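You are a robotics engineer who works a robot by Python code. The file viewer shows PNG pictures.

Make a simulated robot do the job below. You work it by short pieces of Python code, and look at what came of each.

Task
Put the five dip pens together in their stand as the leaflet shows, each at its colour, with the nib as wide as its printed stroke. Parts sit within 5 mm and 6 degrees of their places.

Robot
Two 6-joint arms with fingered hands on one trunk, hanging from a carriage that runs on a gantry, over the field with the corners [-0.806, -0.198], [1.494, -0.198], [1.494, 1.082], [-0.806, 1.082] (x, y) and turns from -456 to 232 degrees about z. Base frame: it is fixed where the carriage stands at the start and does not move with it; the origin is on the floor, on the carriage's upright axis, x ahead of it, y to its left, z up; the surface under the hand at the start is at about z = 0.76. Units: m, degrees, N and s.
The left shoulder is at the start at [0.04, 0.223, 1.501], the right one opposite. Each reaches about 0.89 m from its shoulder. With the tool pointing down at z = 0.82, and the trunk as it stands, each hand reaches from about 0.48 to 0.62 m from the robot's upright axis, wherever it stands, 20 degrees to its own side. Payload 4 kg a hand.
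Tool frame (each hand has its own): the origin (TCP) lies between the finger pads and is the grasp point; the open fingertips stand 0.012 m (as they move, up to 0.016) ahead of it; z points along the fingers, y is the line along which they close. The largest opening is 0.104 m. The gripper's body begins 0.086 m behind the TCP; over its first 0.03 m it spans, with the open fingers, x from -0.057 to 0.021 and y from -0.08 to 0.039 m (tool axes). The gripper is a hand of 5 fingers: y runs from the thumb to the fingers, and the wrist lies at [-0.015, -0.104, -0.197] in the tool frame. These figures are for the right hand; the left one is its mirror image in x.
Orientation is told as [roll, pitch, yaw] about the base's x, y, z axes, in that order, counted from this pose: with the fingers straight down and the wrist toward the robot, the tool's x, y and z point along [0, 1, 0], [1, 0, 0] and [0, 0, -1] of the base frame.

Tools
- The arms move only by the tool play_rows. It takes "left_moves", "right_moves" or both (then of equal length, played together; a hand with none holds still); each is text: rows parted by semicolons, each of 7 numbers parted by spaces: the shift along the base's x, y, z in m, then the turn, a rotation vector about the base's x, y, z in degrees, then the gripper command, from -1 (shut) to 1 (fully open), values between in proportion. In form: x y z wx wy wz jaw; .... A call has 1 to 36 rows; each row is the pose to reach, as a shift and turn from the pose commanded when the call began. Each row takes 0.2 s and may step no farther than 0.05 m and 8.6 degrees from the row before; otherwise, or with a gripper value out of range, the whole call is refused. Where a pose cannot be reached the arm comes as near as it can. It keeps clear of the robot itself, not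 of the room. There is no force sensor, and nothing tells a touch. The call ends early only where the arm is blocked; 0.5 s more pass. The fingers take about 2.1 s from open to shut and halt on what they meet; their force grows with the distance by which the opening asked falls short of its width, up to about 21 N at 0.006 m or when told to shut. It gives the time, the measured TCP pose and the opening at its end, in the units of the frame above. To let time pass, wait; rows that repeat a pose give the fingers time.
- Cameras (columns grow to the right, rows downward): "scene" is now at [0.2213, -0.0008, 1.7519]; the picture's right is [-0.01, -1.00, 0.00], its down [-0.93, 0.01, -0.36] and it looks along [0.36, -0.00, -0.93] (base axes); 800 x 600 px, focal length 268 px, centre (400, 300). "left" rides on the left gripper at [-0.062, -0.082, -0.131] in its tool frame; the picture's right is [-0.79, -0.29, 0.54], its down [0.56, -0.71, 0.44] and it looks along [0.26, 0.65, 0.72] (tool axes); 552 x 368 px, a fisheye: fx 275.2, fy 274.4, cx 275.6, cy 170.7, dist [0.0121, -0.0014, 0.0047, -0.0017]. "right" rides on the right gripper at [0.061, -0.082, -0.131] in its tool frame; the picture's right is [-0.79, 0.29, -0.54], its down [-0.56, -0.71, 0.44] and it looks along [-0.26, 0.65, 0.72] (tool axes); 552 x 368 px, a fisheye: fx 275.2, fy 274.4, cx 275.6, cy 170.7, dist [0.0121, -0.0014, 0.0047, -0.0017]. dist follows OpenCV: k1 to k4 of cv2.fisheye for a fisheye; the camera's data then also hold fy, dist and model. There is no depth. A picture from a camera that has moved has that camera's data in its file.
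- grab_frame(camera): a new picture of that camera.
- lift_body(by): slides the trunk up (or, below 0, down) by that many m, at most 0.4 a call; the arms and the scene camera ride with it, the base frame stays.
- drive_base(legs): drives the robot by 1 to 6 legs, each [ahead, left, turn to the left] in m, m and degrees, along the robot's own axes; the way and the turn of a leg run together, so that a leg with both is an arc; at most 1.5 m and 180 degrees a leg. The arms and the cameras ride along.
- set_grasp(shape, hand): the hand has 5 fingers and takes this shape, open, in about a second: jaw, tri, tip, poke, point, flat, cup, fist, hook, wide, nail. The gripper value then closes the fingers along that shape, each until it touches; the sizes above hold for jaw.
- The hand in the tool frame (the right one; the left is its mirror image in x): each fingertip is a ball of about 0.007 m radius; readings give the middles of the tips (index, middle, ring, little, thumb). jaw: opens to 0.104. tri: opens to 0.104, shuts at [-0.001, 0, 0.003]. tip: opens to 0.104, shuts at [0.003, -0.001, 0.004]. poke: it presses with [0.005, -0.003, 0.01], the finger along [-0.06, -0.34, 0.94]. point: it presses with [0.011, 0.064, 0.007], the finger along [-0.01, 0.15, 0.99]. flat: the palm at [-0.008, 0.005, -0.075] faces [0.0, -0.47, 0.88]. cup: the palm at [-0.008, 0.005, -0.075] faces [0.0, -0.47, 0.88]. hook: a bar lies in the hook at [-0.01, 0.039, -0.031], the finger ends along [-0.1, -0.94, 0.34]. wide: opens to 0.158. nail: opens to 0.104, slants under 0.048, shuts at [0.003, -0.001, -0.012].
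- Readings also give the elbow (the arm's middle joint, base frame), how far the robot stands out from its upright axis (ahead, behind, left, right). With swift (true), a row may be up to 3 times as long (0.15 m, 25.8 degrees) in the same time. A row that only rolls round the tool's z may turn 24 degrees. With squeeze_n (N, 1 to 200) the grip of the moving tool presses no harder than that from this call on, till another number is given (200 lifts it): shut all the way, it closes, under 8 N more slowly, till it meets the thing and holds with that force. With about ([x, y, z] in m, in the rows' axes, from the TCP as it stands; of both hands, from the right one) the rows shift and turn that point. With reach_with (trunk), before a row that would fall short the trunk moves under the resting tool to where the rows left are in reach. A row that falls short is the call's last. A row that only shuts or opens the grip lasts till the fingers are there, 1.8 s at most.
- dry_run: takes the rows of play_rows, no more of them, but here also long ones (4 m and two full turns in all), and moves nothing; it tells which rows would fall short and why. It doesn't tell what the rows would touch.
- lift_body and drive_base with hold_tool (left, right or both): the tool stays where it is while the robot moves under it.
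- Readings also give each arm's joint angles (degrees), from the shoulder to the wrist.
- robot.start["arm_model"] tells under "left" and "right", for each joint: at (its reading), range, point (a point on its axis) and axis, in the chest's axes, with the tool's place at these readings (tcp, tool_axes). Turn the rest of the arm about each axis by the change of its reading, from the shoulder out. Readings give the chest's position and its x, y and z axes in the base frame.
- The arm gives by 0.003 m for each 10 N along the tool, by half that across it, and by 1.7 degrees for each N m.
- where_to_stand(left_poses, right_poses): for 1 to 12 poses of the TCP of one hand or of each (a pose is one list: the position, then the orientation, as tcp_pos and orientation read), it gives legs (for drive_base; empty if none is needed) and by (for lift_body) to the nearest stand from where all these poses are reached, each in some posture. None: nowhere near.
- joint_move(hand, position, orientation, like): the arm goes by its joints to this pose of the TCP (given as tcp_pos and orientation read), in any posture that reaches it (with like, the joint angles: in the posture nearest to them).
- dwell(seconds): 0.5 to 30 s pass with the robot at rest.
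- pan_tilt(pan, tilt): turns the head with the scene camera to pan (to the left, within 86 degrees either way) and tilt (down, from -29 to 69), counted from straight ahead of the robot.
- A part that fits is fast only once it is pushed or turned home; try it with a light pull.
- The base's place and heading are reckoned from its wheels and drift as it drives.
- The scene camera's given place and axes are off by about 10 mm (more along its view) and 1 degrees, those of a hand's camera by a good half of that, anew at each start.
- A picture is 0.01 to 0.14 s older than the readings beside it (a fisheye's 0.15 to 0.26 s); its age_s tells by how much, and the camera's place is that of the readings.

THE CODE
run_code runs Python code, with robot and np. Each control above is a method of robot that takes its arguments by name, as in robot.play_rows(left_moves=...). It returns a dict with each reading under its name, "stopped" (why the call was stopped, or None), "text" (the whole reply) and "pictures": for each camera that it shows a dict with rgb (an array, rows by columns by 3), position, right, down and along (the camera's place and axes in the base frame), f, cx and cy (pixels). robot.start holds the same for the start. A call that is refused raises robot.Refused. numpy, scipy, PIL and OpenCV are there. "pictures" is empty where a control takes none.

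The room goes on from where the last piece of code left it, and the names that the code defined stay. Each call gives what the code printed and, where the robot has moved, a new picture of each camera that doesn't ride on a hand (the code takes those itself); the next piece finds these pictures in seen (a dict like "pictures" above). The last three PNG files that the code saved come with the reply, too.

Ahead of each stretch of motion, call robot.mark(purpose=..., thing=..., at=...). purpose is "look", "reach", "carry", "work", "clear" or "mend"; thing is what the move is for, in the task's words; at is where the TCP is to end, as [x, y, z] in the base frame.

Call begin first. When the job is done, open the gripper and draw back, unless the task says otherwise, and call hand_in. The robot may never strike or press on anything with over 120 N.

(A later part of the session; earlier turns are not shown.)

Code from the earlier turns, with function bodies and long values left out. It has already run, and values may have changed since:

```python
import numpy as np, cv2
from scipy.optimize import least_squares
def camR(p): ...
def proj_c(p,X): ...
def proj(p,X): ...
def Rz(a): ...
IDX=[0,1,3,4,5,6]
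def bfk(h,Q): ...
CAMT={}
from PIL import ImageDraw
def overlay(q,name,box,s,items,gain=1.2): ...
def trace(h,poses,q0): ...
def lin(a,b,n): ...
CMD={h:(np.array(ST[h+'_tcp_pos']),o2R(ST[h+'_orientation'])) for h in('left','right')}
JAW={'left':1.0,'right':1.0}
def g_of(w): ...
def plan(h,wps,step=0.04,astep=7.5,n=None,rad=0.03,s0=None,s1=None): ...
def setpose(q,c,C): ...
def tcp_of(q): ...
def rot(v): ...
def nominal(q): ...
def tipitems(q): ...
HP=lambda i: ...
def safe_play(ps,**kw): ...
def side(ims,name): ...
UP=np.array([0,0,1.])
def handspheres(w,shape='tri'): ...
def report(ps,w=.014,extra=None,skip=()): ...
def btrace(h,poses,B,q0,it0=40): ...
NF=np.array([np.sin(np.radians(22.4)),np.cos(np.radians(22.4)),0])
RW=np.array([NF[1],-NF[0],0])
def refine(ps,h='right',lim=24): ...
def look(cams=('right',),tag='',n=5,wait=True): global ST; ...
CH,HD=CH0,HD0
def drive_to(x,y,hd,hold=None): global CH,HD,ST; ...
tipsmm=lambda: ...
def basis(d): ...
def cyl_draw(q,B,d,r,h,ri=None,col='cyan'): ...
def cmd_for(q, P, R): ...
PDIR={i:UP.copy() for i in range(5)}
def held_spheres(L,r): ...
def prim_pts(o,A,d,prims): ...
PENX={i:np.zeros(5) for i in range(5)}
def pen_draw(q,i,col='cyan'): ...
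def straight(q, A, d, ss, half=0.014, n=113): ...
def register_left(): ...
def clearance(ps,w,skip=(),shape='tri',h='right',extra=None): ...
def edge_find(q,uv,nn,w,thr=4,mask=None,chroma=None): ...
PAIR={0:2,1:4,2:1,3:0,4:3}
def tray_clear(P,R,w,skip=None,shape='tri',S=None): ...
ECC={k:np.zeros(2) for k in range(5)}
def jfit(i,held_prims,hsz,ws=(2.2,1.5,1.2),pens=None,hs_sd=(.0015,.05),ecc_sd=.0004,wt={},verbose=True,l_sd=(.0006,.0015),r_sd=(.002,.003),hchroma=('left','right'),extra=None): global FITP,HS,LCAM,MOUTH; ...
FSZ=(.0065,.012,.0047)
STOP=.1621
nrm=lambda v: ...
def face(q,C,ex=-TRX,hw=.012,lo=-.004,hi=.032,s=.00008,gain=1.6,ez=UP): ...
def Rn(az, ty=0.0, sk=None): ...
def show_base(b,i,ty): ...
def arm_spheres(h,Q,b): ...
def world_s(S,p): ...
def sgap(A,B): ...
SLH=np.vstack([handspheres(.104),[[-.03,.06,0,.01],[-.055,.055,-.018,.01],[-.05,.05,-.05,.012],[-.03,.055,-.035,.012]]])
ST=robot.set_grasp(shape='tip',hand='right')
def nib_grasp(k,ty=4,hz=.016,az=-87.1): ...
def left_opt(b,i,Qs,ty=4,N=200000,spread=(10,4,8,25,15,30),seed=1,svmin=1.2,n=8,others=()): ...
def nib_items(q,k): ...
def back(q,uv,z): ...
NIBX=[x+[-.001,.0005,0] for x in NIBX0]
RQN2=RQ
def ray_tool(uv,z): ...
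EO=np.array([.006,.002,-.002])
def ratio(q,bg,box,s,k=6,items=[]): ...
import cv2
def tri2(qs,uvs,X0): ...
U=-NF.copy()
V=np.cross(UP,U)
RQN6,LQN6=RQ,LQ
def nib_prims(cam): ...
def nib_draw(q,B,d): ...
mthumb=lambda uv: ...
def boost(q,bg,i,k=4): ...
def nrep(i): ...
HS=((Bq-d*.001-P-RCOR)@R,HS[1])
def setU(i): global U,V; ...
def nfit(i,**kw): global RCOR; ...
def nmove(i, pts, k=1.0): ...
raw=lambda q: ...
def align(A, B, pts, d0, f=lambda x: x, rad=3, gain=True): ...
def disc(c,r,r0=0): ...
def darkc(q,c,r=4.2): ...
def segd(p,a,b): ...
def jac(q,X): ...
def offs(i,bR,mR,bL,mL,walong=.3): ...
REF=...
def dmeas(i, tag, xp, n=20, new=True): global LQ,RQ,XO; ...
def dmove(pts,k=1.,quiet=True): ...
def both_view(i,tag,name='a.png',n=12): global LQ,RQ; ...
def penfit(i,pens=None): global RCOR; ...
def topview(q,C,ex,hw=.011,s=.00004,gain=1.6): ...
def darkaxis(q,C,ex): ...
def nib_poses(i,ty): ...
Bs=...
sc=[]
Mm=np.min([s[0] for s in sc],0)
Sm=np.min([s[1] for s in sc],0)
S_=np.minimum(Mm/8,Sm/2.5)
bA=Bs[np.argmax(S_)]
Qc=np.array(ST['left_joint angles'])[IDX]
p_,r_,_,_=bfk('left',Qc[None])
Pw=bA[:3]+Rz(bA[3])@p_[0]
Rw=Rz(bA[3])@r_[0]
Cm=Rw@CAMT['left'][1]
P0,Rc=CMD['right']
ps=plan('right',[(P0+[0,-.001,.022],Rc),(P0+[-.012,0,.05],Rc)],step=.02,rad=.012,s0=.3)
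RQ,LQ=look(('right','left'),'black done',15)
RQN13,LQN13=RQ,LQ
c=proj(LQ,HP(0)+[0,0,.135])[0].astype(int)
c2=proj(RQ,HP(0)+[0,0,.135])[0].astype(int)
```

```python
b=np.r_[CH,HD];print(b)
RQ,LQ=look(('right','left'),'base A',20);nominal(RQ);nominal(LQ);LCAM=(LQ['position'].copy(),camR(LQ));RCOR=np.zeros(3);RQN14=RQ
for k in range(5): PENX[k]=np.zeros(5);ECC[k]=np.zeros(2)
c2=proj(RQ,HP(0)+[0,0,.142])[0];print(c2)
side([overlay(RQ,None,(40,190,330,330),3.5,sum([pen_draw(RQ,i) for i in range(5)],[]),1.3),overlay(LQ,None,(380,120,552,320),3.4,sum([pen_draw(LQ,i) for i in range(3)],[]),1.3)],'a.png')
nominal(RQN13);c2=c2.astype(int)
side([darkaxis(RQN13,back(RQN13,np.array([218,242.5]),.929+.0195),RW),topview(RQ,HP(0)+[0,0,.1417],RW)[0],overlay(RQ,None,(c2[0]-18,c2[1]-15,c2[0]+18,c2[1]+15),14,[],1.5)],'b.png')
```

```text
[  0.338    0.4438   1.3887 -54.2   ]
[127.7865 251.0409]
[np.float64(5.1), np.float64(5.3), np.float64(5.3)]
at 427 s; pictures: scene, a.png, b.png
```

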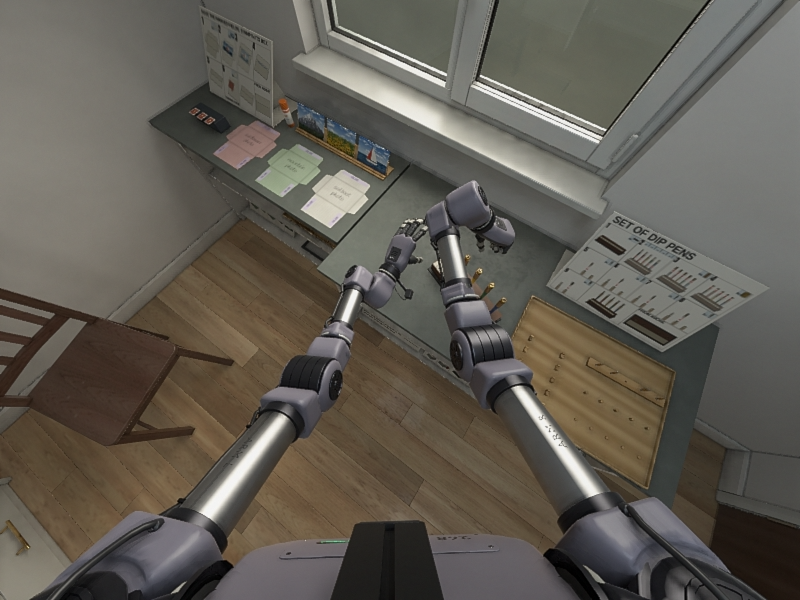

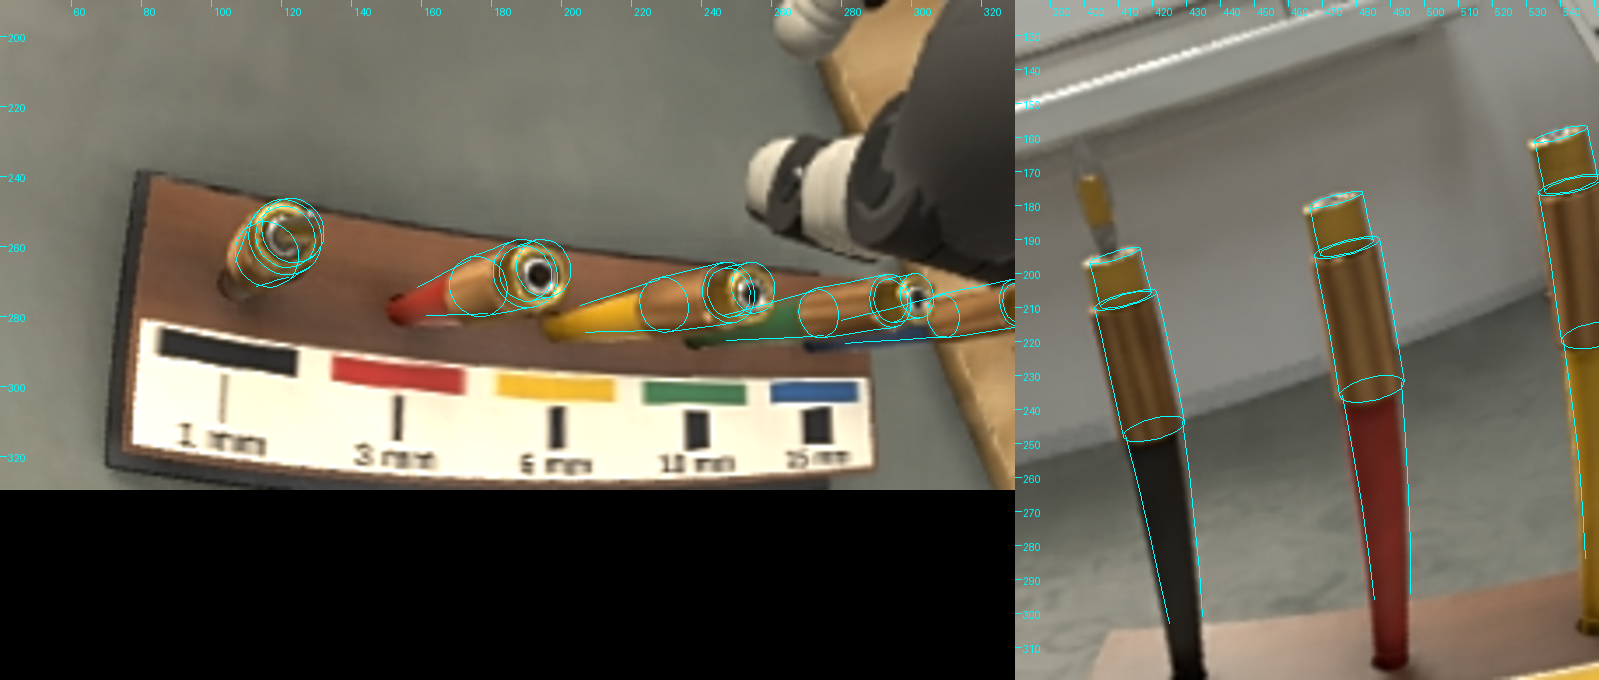

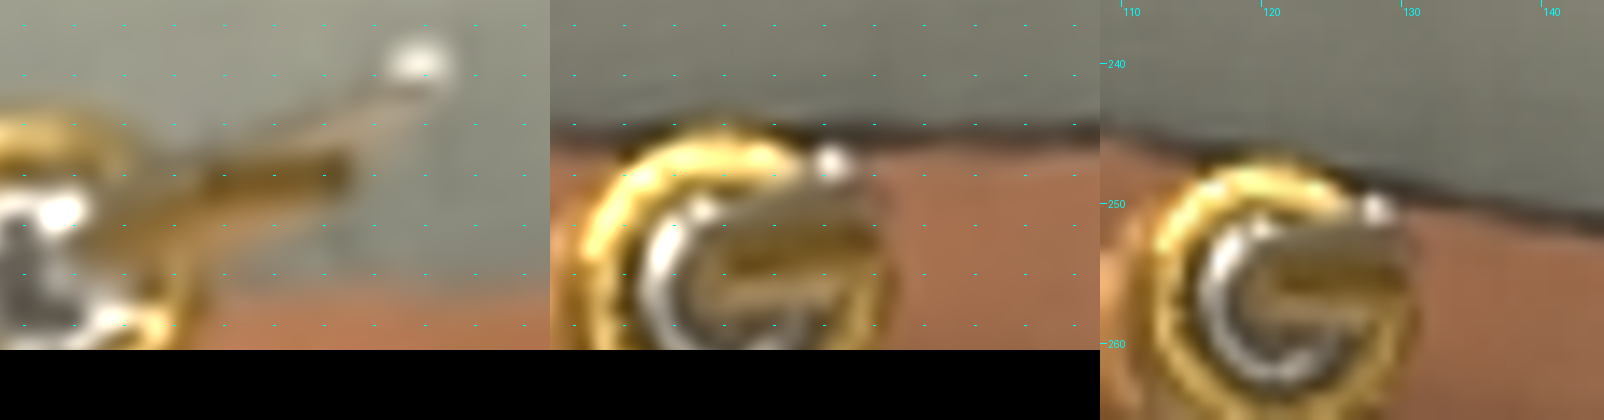

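```python
def reg_left(i,pens):
    global LCAM,RCOR
    for k in range(5): PENX[k]=np.zeros(5);ECC[k]=np.zeros(2)
    RCOR=np.zeros(3);jfit(i,None,None,ws=(4,3,2,1.4,1.2),pens=pens,l_sd=(.003,.006),ecc_sd=.0001,r_sd=(.0015,.003));print({k:(np.round(v*1000,1)).tolist() for k,v in FITP[0].items() if k[0] in 'rlp'})
reg_left(1,[0,1,2]);LCAM_A=LCAM
side([overlay(RQ,None,(80,230,330,310),4,sum([pen_draw(RQ,i) for i in range(3)],[]),1.3),overlay(LQ,None,(380,120,552,320),3.4,sum([pen_draw(LQ,i) for i in range(3)],[]),1.3)],'a.png')
SK=30.
def to_nib(k,w0=None,dry=False,left=None,ty=4,up=None):
    G,Rg=nib_grasp(k,ty=ty,hz=.015);Pe=G+[0,0,.032]-EO;P0,R0_=CMD['right']
    W=[] if up is None else [(P0+[0,-.001,up*.5],R0_),(P0+[-.012,-.003,up],R0_)]
    zt=max(P0[2]+(up or 0),.975)
    if P0[0]>.42: W+=[(np.array([.34,-.222,zt-.008]),Rn(-108,ty))]
    W+=[(np.array([.17,-.225,.948]),Rn(-102,ty)),(Pe+[.04,-.003,.035],Rg),(Pe,Rg)]
    pr=refine(plan('right',W,rad=.04 if up is None else .025,step=.045,s0=.3,s1=.2));print(clearance(pr,.018,shape='tip'));report(pr,.018)
    if dry: return pr
    return pr
pr=to_nib(4);print(trace('right',pr,ST['right_joint angles']).round(1)[:,[0,1,2,3,4,5,7,8]]);show_base(b,1,4)
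G,Rg=nib_grasp(4,hz=.015)
for ty in(4,2,0): G_,R_=nib_grasp(4,ty=ty,hz=.015);print(ty,trace('right',pr+[(G_-EO+[0,0,.015],R_),(G_-EO,R_)],ST['right_joint angles'])[-1].round(1))
```

```text
{'r': [0.0, -1.3, 5.7, 1.9, 7.8, 1.1], 'l': [-1.7, 3.8, 1.5, -6.2, -7.5, 2.7], 'p0': [0.7, -2.1, -6.7, 5.0, 0.0], 'p1': [-0.1, 0.1, -5.4, 2.4, 0.6], 'p2': [-0.5, 1.7, -20.0, -30.4, -1.2]}
[ 59.  57.  62.  72.  77.  99. 128. 149. 158. 176. 202. 233. 268. 305. 344. 384. 411. 426. 432.]
n 19 pens 57.0 left hand 111 margin 14.0 sv 3.1 maxdq 11.0 end [-16.  53.  47.  30. -22.  55.]
[[ 42.6  -9.2  52.  -45.2 -96.7  81.9  13.8   8. ]
 [ 38.8  -7.3  58.8 -44.5 -97.6  79.2  15.7   9. ]
 [ 33.6  -3.9  67.7 -42.6 -98.7  76.1  16.3  10.2]
 [ 28.8   0.2  75.  -39.5 -99.4  73.9  15.6  11. ]
 [ 24.1   4.9  80.6 -34.9 -98.9  72.1  16.1  11.2]
 [ 19.2  10.3  85.1 -29.3 -97.7  71.1  17.3  10.9]
 [ 14.2  16.2  88.6 -23.  -95.9  71.3  19.1  10.3]
 [  8.9  22.6  91.1 -16.2 -93.2  72.7  21.8   9.6]
 [  2.9  29.4  93.   -9.1 -89.3  74.9  25.7   8.9]
 [ -3.6  36.6  93.8  -2.3 -83.9  77.9  31.1   8.2]
 [-10.5  43.7  93.3   3.8 -76.9  81.3  38.1   7.5]
 [-17.5  50.2  91.3   8.7 -68.5  84.7  46.5   6.8]
 [-23.9  55.6  87.8  12.3 -59.1  87.4  42.1   6.3]
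 [-28.9  59.   82.6  14.6 -49.5  88.4  37.1   5.8]
 [-31.2  60.2  75.9  16.5 -40.2  86.4  34.8   5.3]
 [-30.   59.3  67.3  19.7 -31.7  79.7  36.    4.6]
 [-24.3  56.1  57.7  23.8 -26.3  68.8  41.7   3.9]
 [-18.7  53.6  50.1  27.7 -23.3  59.3  35.1   3.4]
 [-16.1  52.7  46.6  29.9 -22.1  54.7  31.6   3.1]]
[  0.338    0.4438   1.3887 -54.2   ] pen 1 tilt 4 margin [18. 40. 37. 22. 15. 10.  2. 10.] sv [ 2.2  3.6  5.1  9.6 11.5  3.4  2.1  3.7]
      [ -4.  48.  33.  32. -18.  42.] [-23.  56.  55.  26. -24.  65.] [  23.    0.   81.  -40. -100.   74.] [ 51. -13.  25. -46. -89. 104.]
4 [ -2.4  47.9  31.   35.4 -17.8  36.9   0.   16.    1.9  -1. ]
2 [ -0.9  48.6  29.5  44.2 -18.3  28.6   0.   14.5   1.5  -1. ]
0 [  1.9  49.4  26.4  54.1 -19.1  18.2   0.   11.4   1.   -1. ]
at 427 s; pictures: a.png
```

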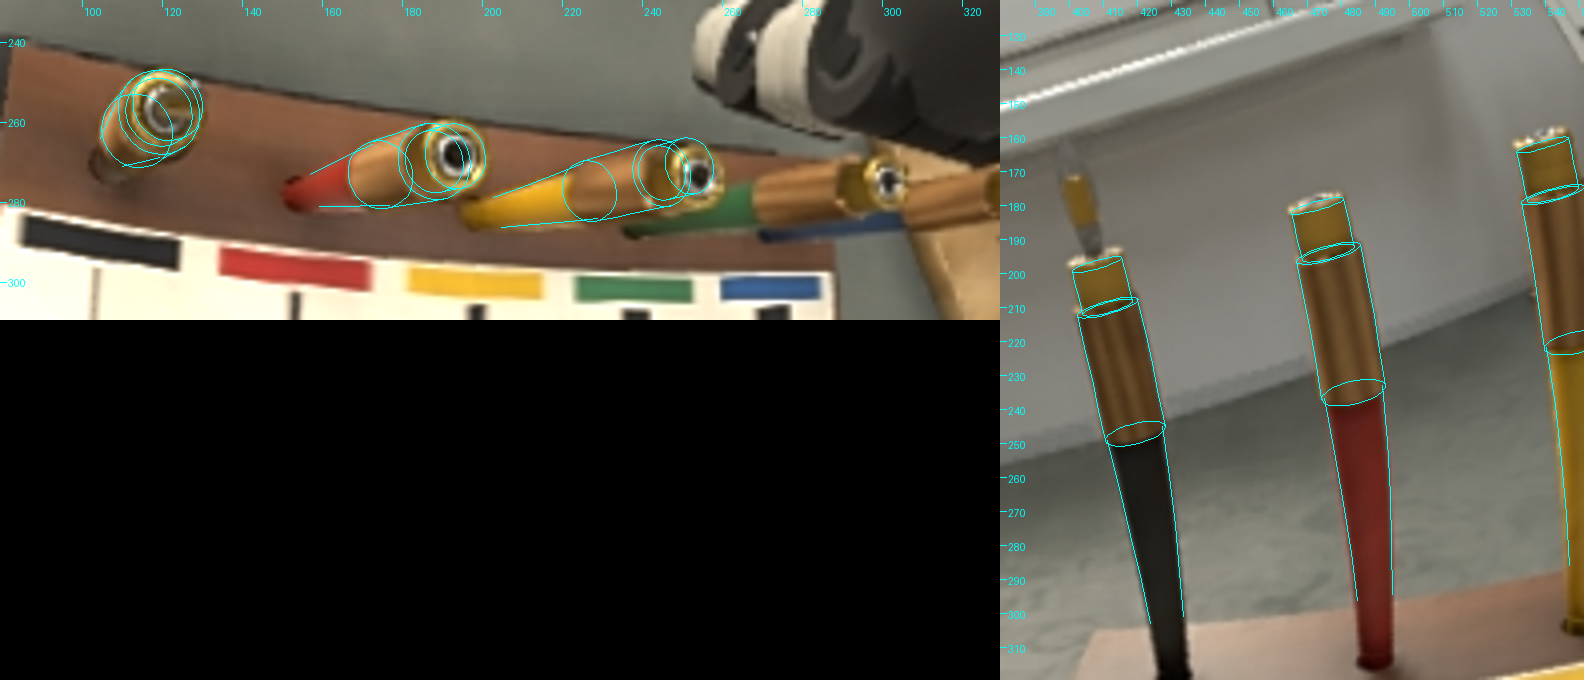

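```python
TY=6.5;show_base(b,1,TY);pr=to_nib(4,ty=TY);safe_play(pr,rj=g_of(.015))
RQ,LQ=look(('right','left'),'above nib',15);nominal(RQ);LBG=LQ['rgb'].copy();print(tipsmm())
side([overlay(RQ,None,(150,190,280,270),7,sum([nib_items(RQ,k) for k in (3,4)],[]),1.4),overlay(RQ,None,(215,215,265,255),14,[],1.5)],'a.png')
side([face(RQ,NIBX[4],s=.00006),face(RQ,NIBX[3],s=.00006),face(RQ,NIBX[1],s=.00006),face(RQ,NIBX[0],s=.00006)],'b.png')
```

```text
[  0.338    0.4438   1.3887 -54.2   ] pen 1 tilt 6.5 margin [19. 40. 39. 21. 15.  0. -2.  1.] sv [ 2.5  3.9  5.4  9.8 11.4  1.8  0.1  2.1]
      [ -5.  47.  34.  22. -18.  50.] [-23.  55.  55.  20. -26.  69.] [  24.   -0.   79.  -42. -100.   73.] [ 56. -13.  16. -46. -87. 106.]
[ 59.  56.  62.  72.  77.  99. 127. 143. 151. 169. 194. 225. 260. 298. 337. 377. 404. 419. 425.]
n 19 pens 56.0 left hand 110 margin 14.0 sv 3.4 maxdq 10.0 end [-16.  52.  47.  23. -23.  60.]
right n 19 t 431.6 pos [-0.2101, -0.2127, 0.8245] err mm [ 4.1 -0.4 -3.4] deg [-0.38  0.04  0.55] w 0.0147 q [-17.1, 51.4, 0.0, 47.5, 19.9, -22.0, 62.5] chest [0.3364, 0.4427, 1.3887]
[[6.7, 13.3, 4.3], [-9.8, -4.5, -47.2], [0.5, -16.5, 2.6]]
at 432 s; pictures: scene, a.png, b.png
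```

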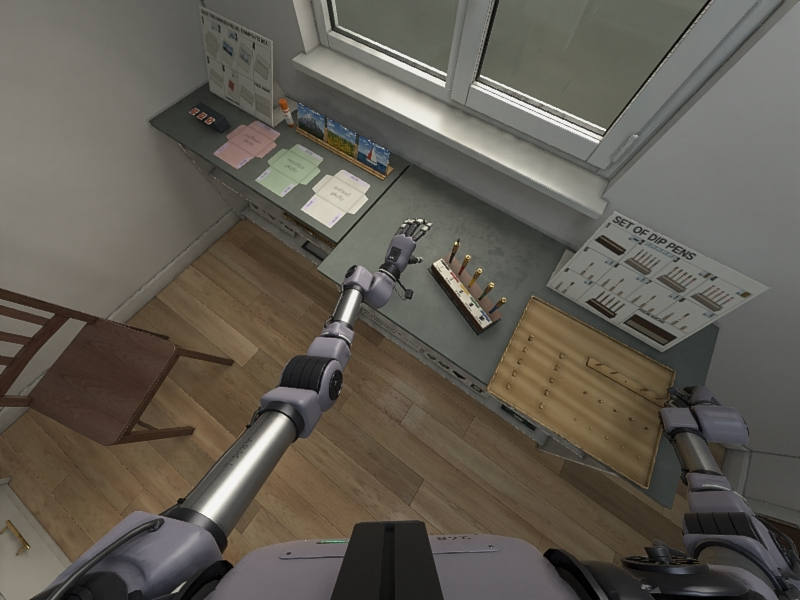

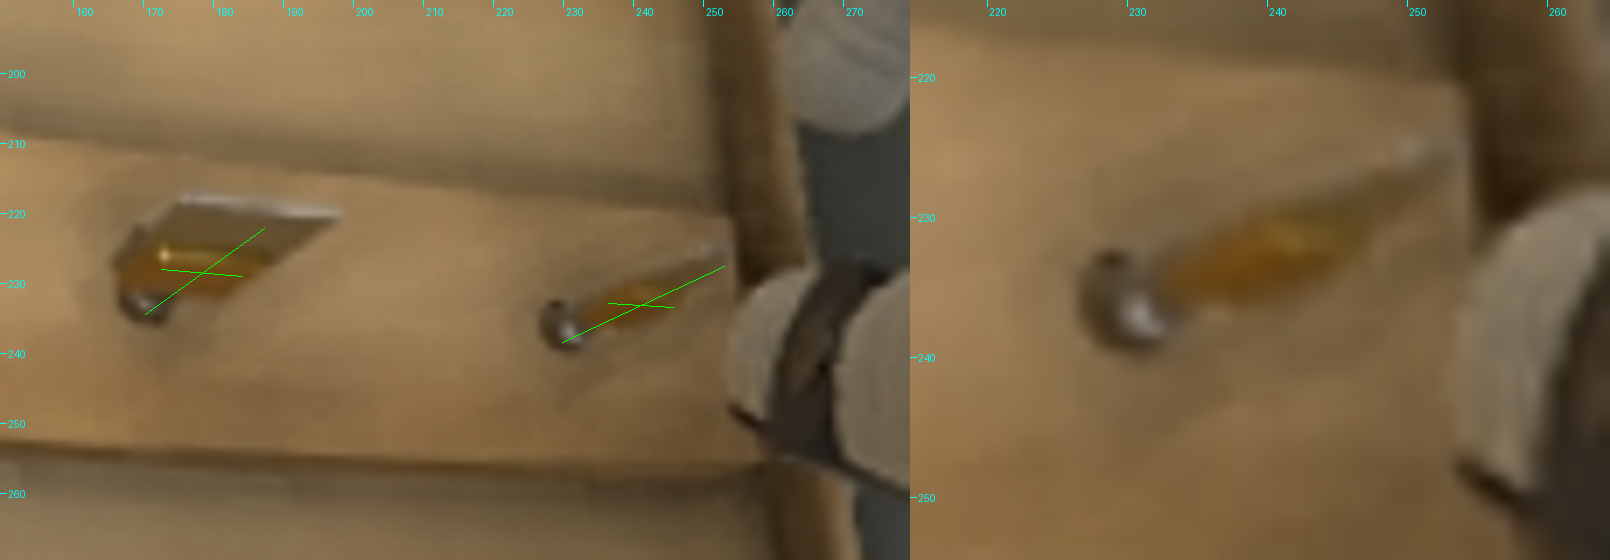

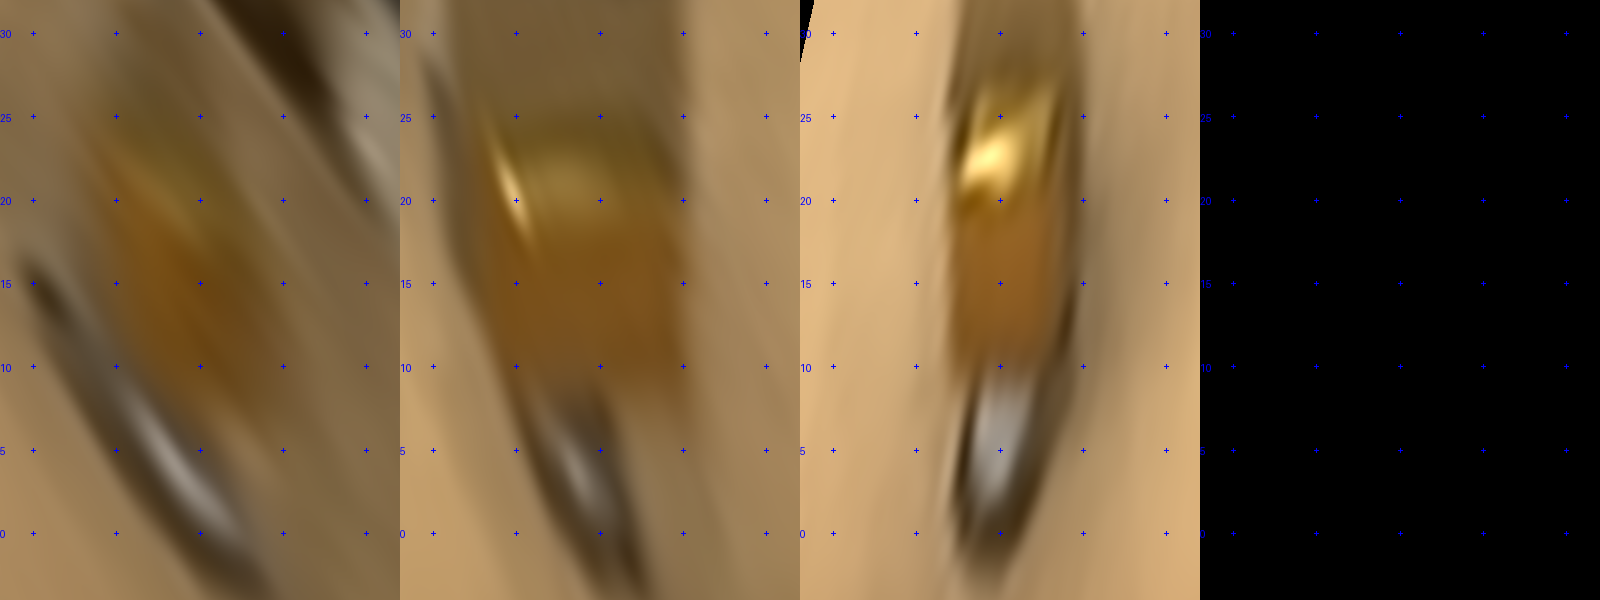

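```python
k=4;Cb=back(RQ,np.array([230.2,236.2]),.776);Ct=back(RQ,np.array([251.3,225.3]),.806);print(Cb-NIBX[k],Ct-NIBX[k])
dlt=((Cb+Ct)/2-NIBX[k])*[1,1,0];NIBX=[x+dlt for x in NIBX]
TY=3.5;PINCH=np.array([.0036,-.0012,.0035])
def nib_down(k,ty,hz=.0155,zb=.0015):
    global RQ
    G,Rg=nib_grasp(k,ty=ty,hz=hz);Pc,Rc=cmd_for(RQ,G,Rg);Pc=Pc+[0,.0005,zb];print('tray clear',tray_clear(G,Rg,.013,skip=k,shape='tip'))
    ps=plan('right',[(Pc+[0,0,.015],Rc),(Pc,Rc)],step=.011,s0=.4,s1=.25,rad=.01);print(trace('right',ps,ST['right_joint angles'])[-1].round(1));safe_play(ps)
    RQ,=look(('right',),'at nib',10);nominal(RQ);P,R=tcp_of(RQ);print(tipsmm(),((NIBX[k]+[0,0,hz]-P)@R*1000).round(1))
    side([overlay(RQ,None,(235,185,305,250),11,nib_items(RQ,k)+tipitems(RQ),1.5),overlay(RQ,None,(235,185,305,250),11,[],1.5)],'a.png')
nib_down(4,TY)
```

```text
[ 0.0002 -0.0015  0.001 ] [ 0.0012 -0.0015  0.031 ]
tray clear 4.8
[ -5.2  48.5  34.5  34.1 -19.3  41.2   0.   19.5   2.3  -1. ]
right n 5 t 433.5 pos [-0.2085, -0.2098, 0.7964] err mm [ 3.5  1.4 -2.7] deg [-0.39  0.12  0.5 ] w 0.0147 q [-7.0, 48.0, 0.0, 36.4, 30.7, -18.7, 45.5] chest [0.3365, 0.4427, 1.3887]
[[6.7, 13.3, 4.3], [-9.8, -4.5, -47.2], [0.5, -16.5, 2.6]] [5.6 0.7 5.6]
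at 434 s; pictures: scene, a.png
```

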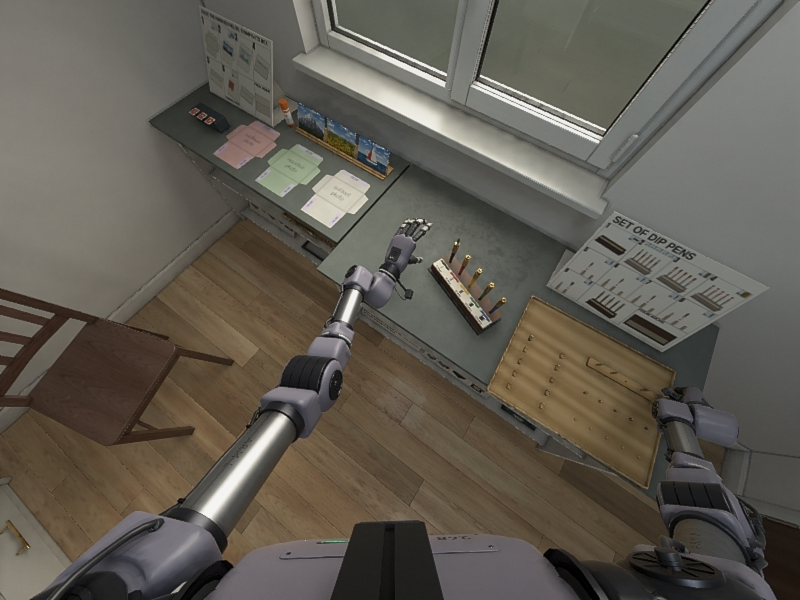

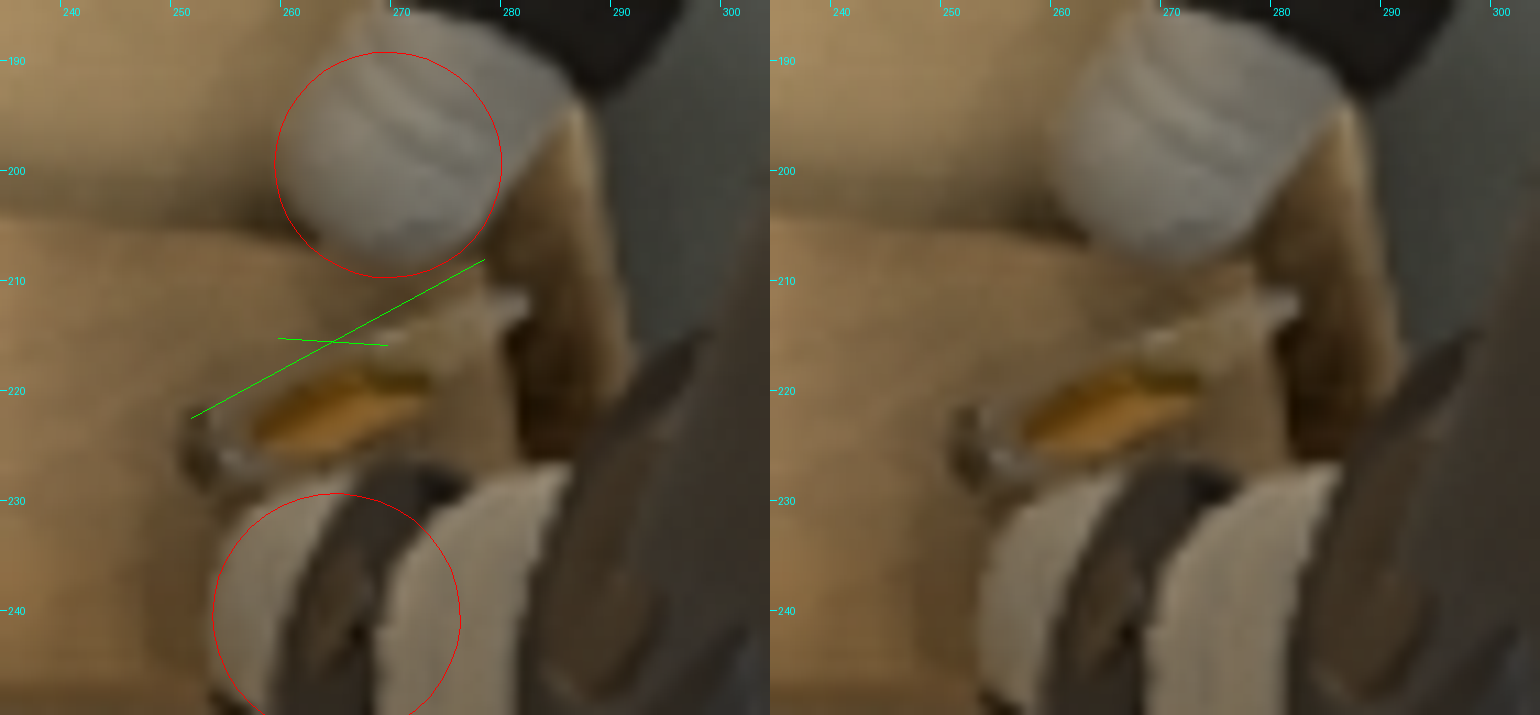

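```python
def nib_tool(q,cb,ct):
    P,R=tcp_of(q);Cb=back(q,np.array(cb),.776);Ct=back(q,np.array(ct),.806);C=Cb+(Ct-Cb)*(14.5/30);print('nib in tool',((C-P)@R*1000).round(1),'lean',np.degrees((Ct-Cb)[:2]/.03).round(1));return C
nominal(RQN2);nib_tool(RQN2,(254.2,225.5),(281.7,212));C=nib_tool(RQ,(254.2,225.5),(280.5,212.3));P,R=tcp_of(RQ)
D=C-(P+R@np.array([.0039,-.0018,.0035]));print(D*1000)
```

```text
nib in tool [ 4.1 -2.1  3.5] lean [-1.2 -0.3]
nib in tool [ 3.5 -1.   5.7] lean [-0.2  0.5]
[-0.8084 -0.5083 -2.1301]
at 434 s; pictures: none, as the robot has not moved
```

```python
def nib_close(D,thing,i):
    global RQ,RQC
    P0,Rc=CMD['right'];safe_play([(P0+D,Rc),(P0+D,Rc)],rj=[JAW['right'],-1],squeeze_n=8,quiet=True)
    RQC,=look(('right',),'nib pinched',6);nominal(RQC);print(tipsmm(),ST['right_tcp_pos']);P0,Rc=CMD['right']
    robot.mark(purpose="carry",thing=thing,at=list(HP(i)+[0,0,STOP-.04+.0195]))
    safe_play([(P0+[0,-.0007*min(1,z/.005),z],Rc) for z in(.002,.006,.012,.021,.031)],quiet=True)
    RQ,=look(('right',),'nib lifted',10);nominal(RQ);print(tipsmm())
    side([overlay(q,None,(232,198,292,250),13,[],1.6) for q in(RQC,RQ)],'a.png')
nib_close(np.array([-.0006,-.0003,-.0018]),"3 mm nib",1)
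```

```text
[[5.7, 2.4, 3.9], [-10.1, -2.9, -53.6], [-2.4, -8.9, 3.0]] [-0.2075, -0.212, 0.7958]
[[5.7, 2.4, 3.9], [-9.5, -1.2, -57.4], [-1.3, -9.1, 3.2]]
at 438 s; pictures: scene, a.png
```

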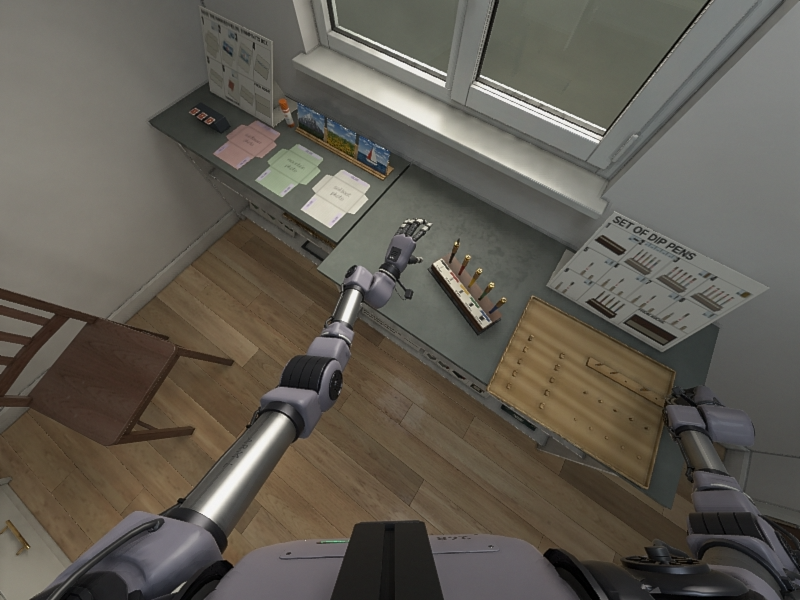

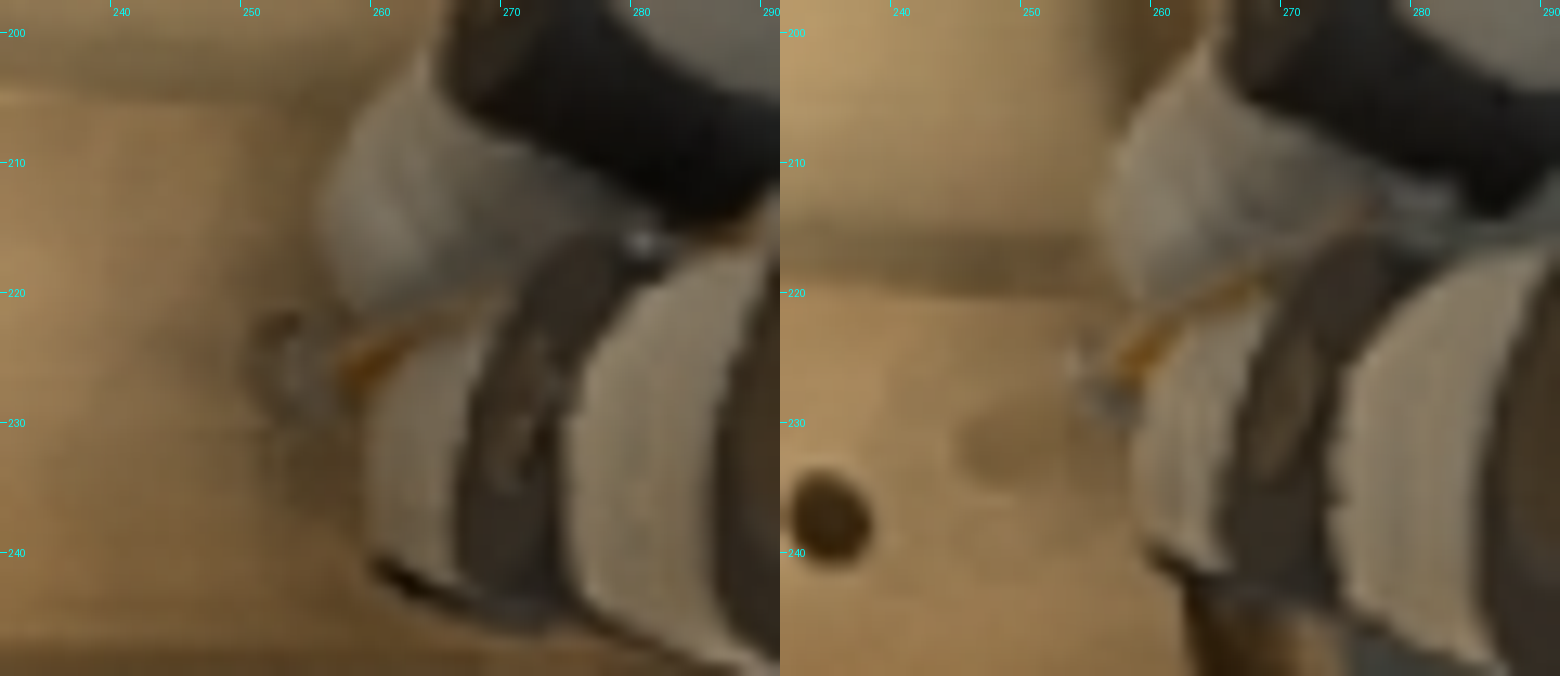

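```python
def nib_carry(i,g=.0115,u=.010,th=12,az=-112.4,uaz=-122,dry=False,left=None):
    global U,V
    P0,R0_=CMD['right'];U=np.array([np.cos(np.radians(uaz)),np.sin(np.radians(uaz)),0]);V=np.cross(UP,U);R=Rn(az,2);w=np.cross(R@HS[1],nrm(UP+U*np.tan(np.radians(th))));Re=rot(w)@R;Pe=HP(i)+[0,0,STOP-.04+g]-U*u-Re@HS[0]-EO
    W=[(np.array([P0[0]+.06,-.222,.89]),Rn(-95,3)),(np.array([min(.17,Pe[0]-.2),-.228,.95]),Rn(-104,3))]
    W+=[(np.array([Pe[0]-.09,Pe[1]-.012,.988]),rot(w*.4)@Rn(-109,2)),(Pe+[-.012,.004,.018],Re),(Pe,Re)]
    ps=refine(plan('right',W,rad=.035,step=.042,s0=.25,s1=.15));ex=held_spheres(.02,.003);cl=clearance(ps,.004,shape='tip',extra=ex);print(cl);report(ps,.004,extra=ex);assert cl.min()>6
    T=trace('right',ps,ST['right_joint angles']);print('margins',T[:,7].round(0),'arm gap',round(min(sgap(np.vstack([world_s(SLH,CMD['left']),arm_spheres('left',np.array(ST['left_joint angles'])[IDX],b)]),np.vstack([world_s(handspheres(.004,'tip'),p),arm_spheres('right',t[:6],b)])) for p,t in zip(ps[-6:],T[-6:]))))
    pe=ps[-1];B=pe[0]+pe[1]@HS[0];pf=(HP(i)+[0,0,STOP-.04-.012]-R@HS[0]-EO,R);print('final',trace('right',ps+lin(pe,pf,4),ST['right_joint angles'])[-1].round(1))
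    return ps
HS=(ray_tool([248,231.7],.0278),nrm(np.array([-.015,.01,-1])));print(HS);EO=np.array([.005,.001,-.002])
for k in range(5): PENX[k]=np.zeros(5)
ps=nib_carry(1)
```

```text
(array([ 0.0043, -0.0042,  0.0278]), array([-0.015 ,  0.01  , -0.9998]))
[424. 408. 384. 351. 314. 279. 246. 216. 190. 170. 157. 141. 114.  85.  69.  58.  52.  32.  31.  17.  11.]
n 21 pens 11.0 left hand 96 margin 13.0 sv 3.6 maxdq 13.0 end [ 48. -10.  41. -32. -97.  92.]
margins [36. 41. 35. 33. 37. 42. 44. 36. 30. 25. 22. 19. 18. 17. 16. 15. 15. 14. 14. 13. 13.] arm gap 96
final [ 46.7 -12.1  34.2 -45.6 -89.8 100.6   0.   10.9   5.2  -1. ]
at 438 s; pictures: none, as the robot has not moved
```

```python
safe_play(ps)
def mid_look(i):
    global RQ,LQ,RCOR
    RQ,LQ=look(('right','left'),'nib mid %d'%i,30);nominal(RQ);register_left();print(tipsmm());P,R=tcp_of(RQ);B,d=P+R@HS[0],R@HS[1]
    c=proj(LQ,HP(i)+[0,0,STOP-.04+.01])[0].astype(int);bx=(c[0]-22,c[1]-30,c[0]+22,c[1]+24)
    side([overlay(RQ,None,(226,204,276,254),14,[],1.6),overlay(LQ,None,bx,13,[],1.5)],'a.png');side([ratio(LQ,LBG,bx,13,5,nib_draw(LQ,B,d)+pen_draw(LQ,i)),overlay(RQ,None,(176,204,276,274),8,nib_draw(RQ,B,d)+pen_draw(RQ,i),1.6)],'b.png')
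mid_look(1)
```

```text
right n 21 t 442.2 pos [0.5084, -0.2065, 0.9689] err mm [ 3.6  1.1 -0.3] deg [-0.15  0.23  0.67] w 0.0 q [48.4, -10.0, 0.0, 40.6, -32.9, -96.1, 92.5] chest [0.3364, 0.4427, 1.3887]
[[6.6, 2.9, 3.7], [-9.5, -1.2, -57.4], [0.9, -8.6, 3.1]]
at 443 s; pictures: scene, a.png, b.png
```

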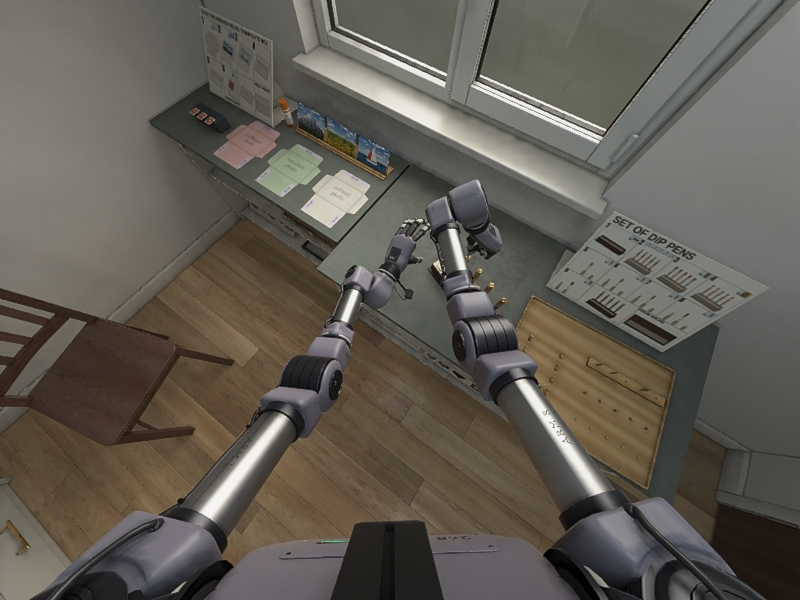

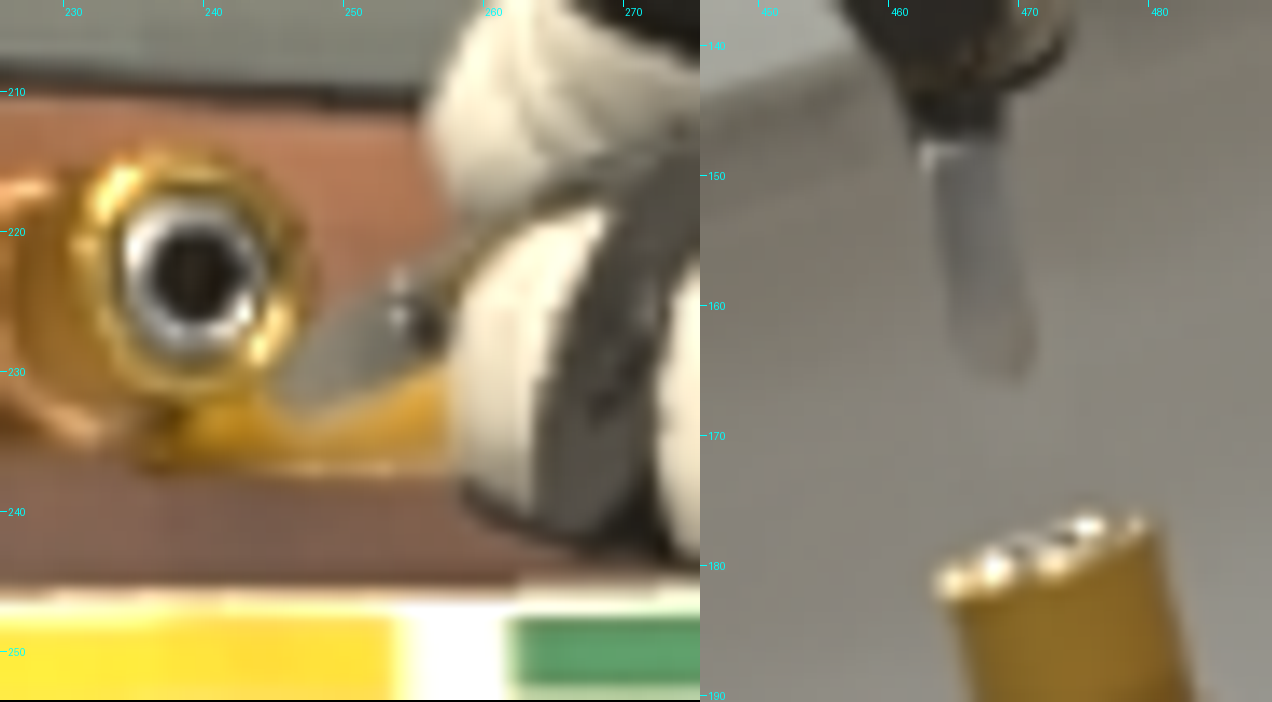

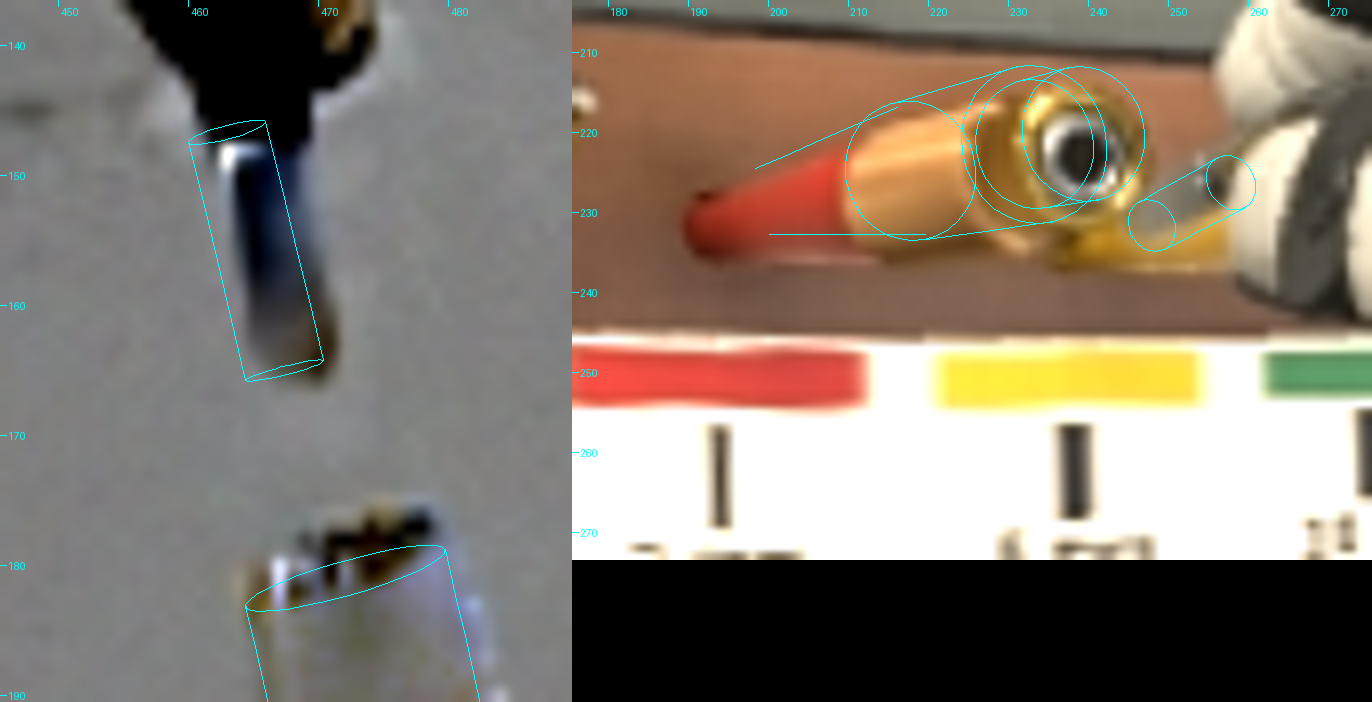

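```python
def left_mouth(i,q,A):
    # mouth centre in the left picture, by matching the straightened ferrule with the black pen's reference
    setpose(q,*LCAM);ss=np.arange(.004,-.014,-.0001);S1=straight({**q,'rgb':raw(q)},A,UP,np.arange(.007,-.017,-.0001),half=.013,n=261)[1];S0=LM_REF
    f=lambda S:(S[...,0]-S[...,2])/(S.sum(2)+30)*300
    a,b_=f(S0).astype(np.float32),f(S1).astype(np.float32);r=cv2.matchTemplate(b_,a,cv2.TM_CCOEFF_NORMED);j=np.unravel_index(r.argmax(),r.shape)
    nv=nrm(np.cross(UP,A-q['position']));X=A+UP*(30-j[0])*.0001+nv*(j[1]-30)*.0001;print('left mouth shift',(30-j[0])/10,(j[1]-30)/10,r.max().round(3));return proj(q,X)[0]
_A=least_squares(lambda x:proj(LQN6,HP(0)+[0,0,STOP-.04]+x[0]*RW+x[1]*UP)[0]-[483.8,171.1],[0,0.],x_scale=1e-3).x;_A=HP(0)+[0,0,STOP-.04]+_A[0]*RW+_A[1]*UP
LM_REF=straight({**LQN6,'rgb':raw(LQN6)},_A,UP,np.arange(.004,-.014,-.0001),half=.010,n=201)[1]
def mid_fit(i,bR0,bL0,mR0):
    global HS,RCOR,REF,MOUTH,XO,LCAM
    top=HP(i)+[0,0,STOP-.04];mL=left_mouth(i,LQ,top);mR,r_=darkc(RQ,np.array(mR0,float));print('mR',mR,r_,'mL',mL)
    # local registration: shift the left camera in height and the right one sideways so that both see the mouth at the hole's axis
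    s=least_squares(lambda x:proj(LQ,top+x[0]*RW+x[1]*UP)[0]-mL,[0,0.],x_scale=1e-3).x;LCAM=(LCAM[0]-UP*s[1],LCAM[1]);register_left();MOUTH=top+s[0]*RW
    nominal(RQ);P,R=tcp_of(RQ);RCOR=MOUTH-back(RQ,mR,top[2]);setpose(RQ,P+RCOR+R@CAMT['right'][0],R@CAMT['right'][1]);T=P+RCOR;RQ['T']=(T,R);print('RCOR',(RCOR*1000).round(1),'pen side',round(s[0]*1000,1))
    boost(LQ,LBG,i);d0=R@HS[1];b1,b2=basis(d0);B0=tri2([RQ,LQ],[bR0,bL0],MOUTH)[0];x=np.zeros(6);JR=jac(RQ,B0)
    pose=lambda x,cam:(B0+x[:3]+(x[5]*d0 if cam=='right' else 0),nrm(d0+x[3]*b1+x[4]*b2))
    for ww in(2,1.5,1.2,1.2):
        obs=[]
        for q in(RQ,LQ):
            cam=q['cam'];X,Tt=prim_pts(q['position'],*pose(x,cam),nib_prims(cam));uv=proj(q,X);tt=proj(q,X+1e-4*Tt)-uv;tt/=np.linalg.norm(tt,axis=1)[:,None];nn=np.c_[-tt[:,1],tt[:,0]]
            e,ok=edge_find(q,uv,nn,ww,thr=2.5,chroma=np.ones(len(X),bool) if cam=='right' and RCH else None)
            if cam=='right': ok&=uv[:,0]<256.5
            obs.append((q,e[ok],nn[ok],ok));q['obs']=e[ok]
        def f(x): return np.concatenate([((proj(q,prim_pts(q['position'],*pose(x,q['cam']),nib_prims(q['cam']))[0][ok])-e)*nn).sum(1)/.3 for q,e,nn,ok in obs]+[x[3:5]/.05,[x[5]/.0007]])
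        x=least_squares(f,x,loss='soft_l1',x_scale=[1e-3]*3+[.03,.03,1e-3]).x
    B,d=pose(x,'left');Br=pose(x,'right')[0];HS=((B-T)@R,d@R);FITP[2]['h']=(B,d);PDIR[i]=UP.copy();setU(i);print('in hand',(HS[0]*1000).round(1),np.degrees(HS[1][:2]).round(1),'along',round(x[5]*1000,1),'tilt',np.degrees(np.arccos(d[2])).round(1),'U az',np.degrees(np.arctan2(U[1],U[0])).round())
    REF=dict(R=RQ,mR=mR,L=LQ,mL=mL,bL=proj(LQ,B)[0],bR=proj(RQ,Br)[0],tR=proj(RQ,Br+d*.014)[0],dark=proj(LQ,B+d*.0175)[0]);print({k:v.round(1).tolist() for k,v in REF.items() if k not in'RL'})
    XO=offs(i,REF['bR'],mR,REF['bL'],mL);ims=[]
    for q,B_ in((RQ,Br),(LQ,B)):
        c=proj(q,(MOUTH+B)/2+d*.004)[0].astype(int);bx=(c[0]-23,c[1]-23,c[0]+23,c[1]+23);a=overlay(q,None,bx,16,nib_draw(q,B_,d)+cyl_draw(q,MOUTH-.0115*UP,UP,FSZ[0],.0115,.0027,col='magenta'),1.5);D_=ImageDraw.Draw(a)
        for u,v in(q['obs']+.5-bx[:2])*16: D_.ellipse([u-1.5,v-1.5,u+1.5,v+1.5],fill='blue')
        ims.append(a)
    side(ims,'a.png')
RCH=True;mid_fit(1,(247.4,230.5),(468.3,165),(239.2,223))
```

```text
left mouth shift 1.0 -0.4 0.992
mR [239.579  223.1612] 3.1718590742905164 mL [471.9561 178.4621]
RCOR [-1.7 -1.9  0. ] pen side -0.4
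in hand [ 4.6 -3.3 29.5] [-1.3  3. ] along 0.2 tilt 13.9 U az -127.0
{'mR': [239.6, 223.2], 'mL': [472.0, 178.5], 'bL': [468.9, 165.3], 'bR': [247.1, 231.0], 'tR': [257.3, 225.0], 'dark': [464.0, 142.7]}
g 11.60 u 6.83 side -2.11 res [-0.02 -0.11  0.03 -0.02]
at 443 s; pictures: a.png
```

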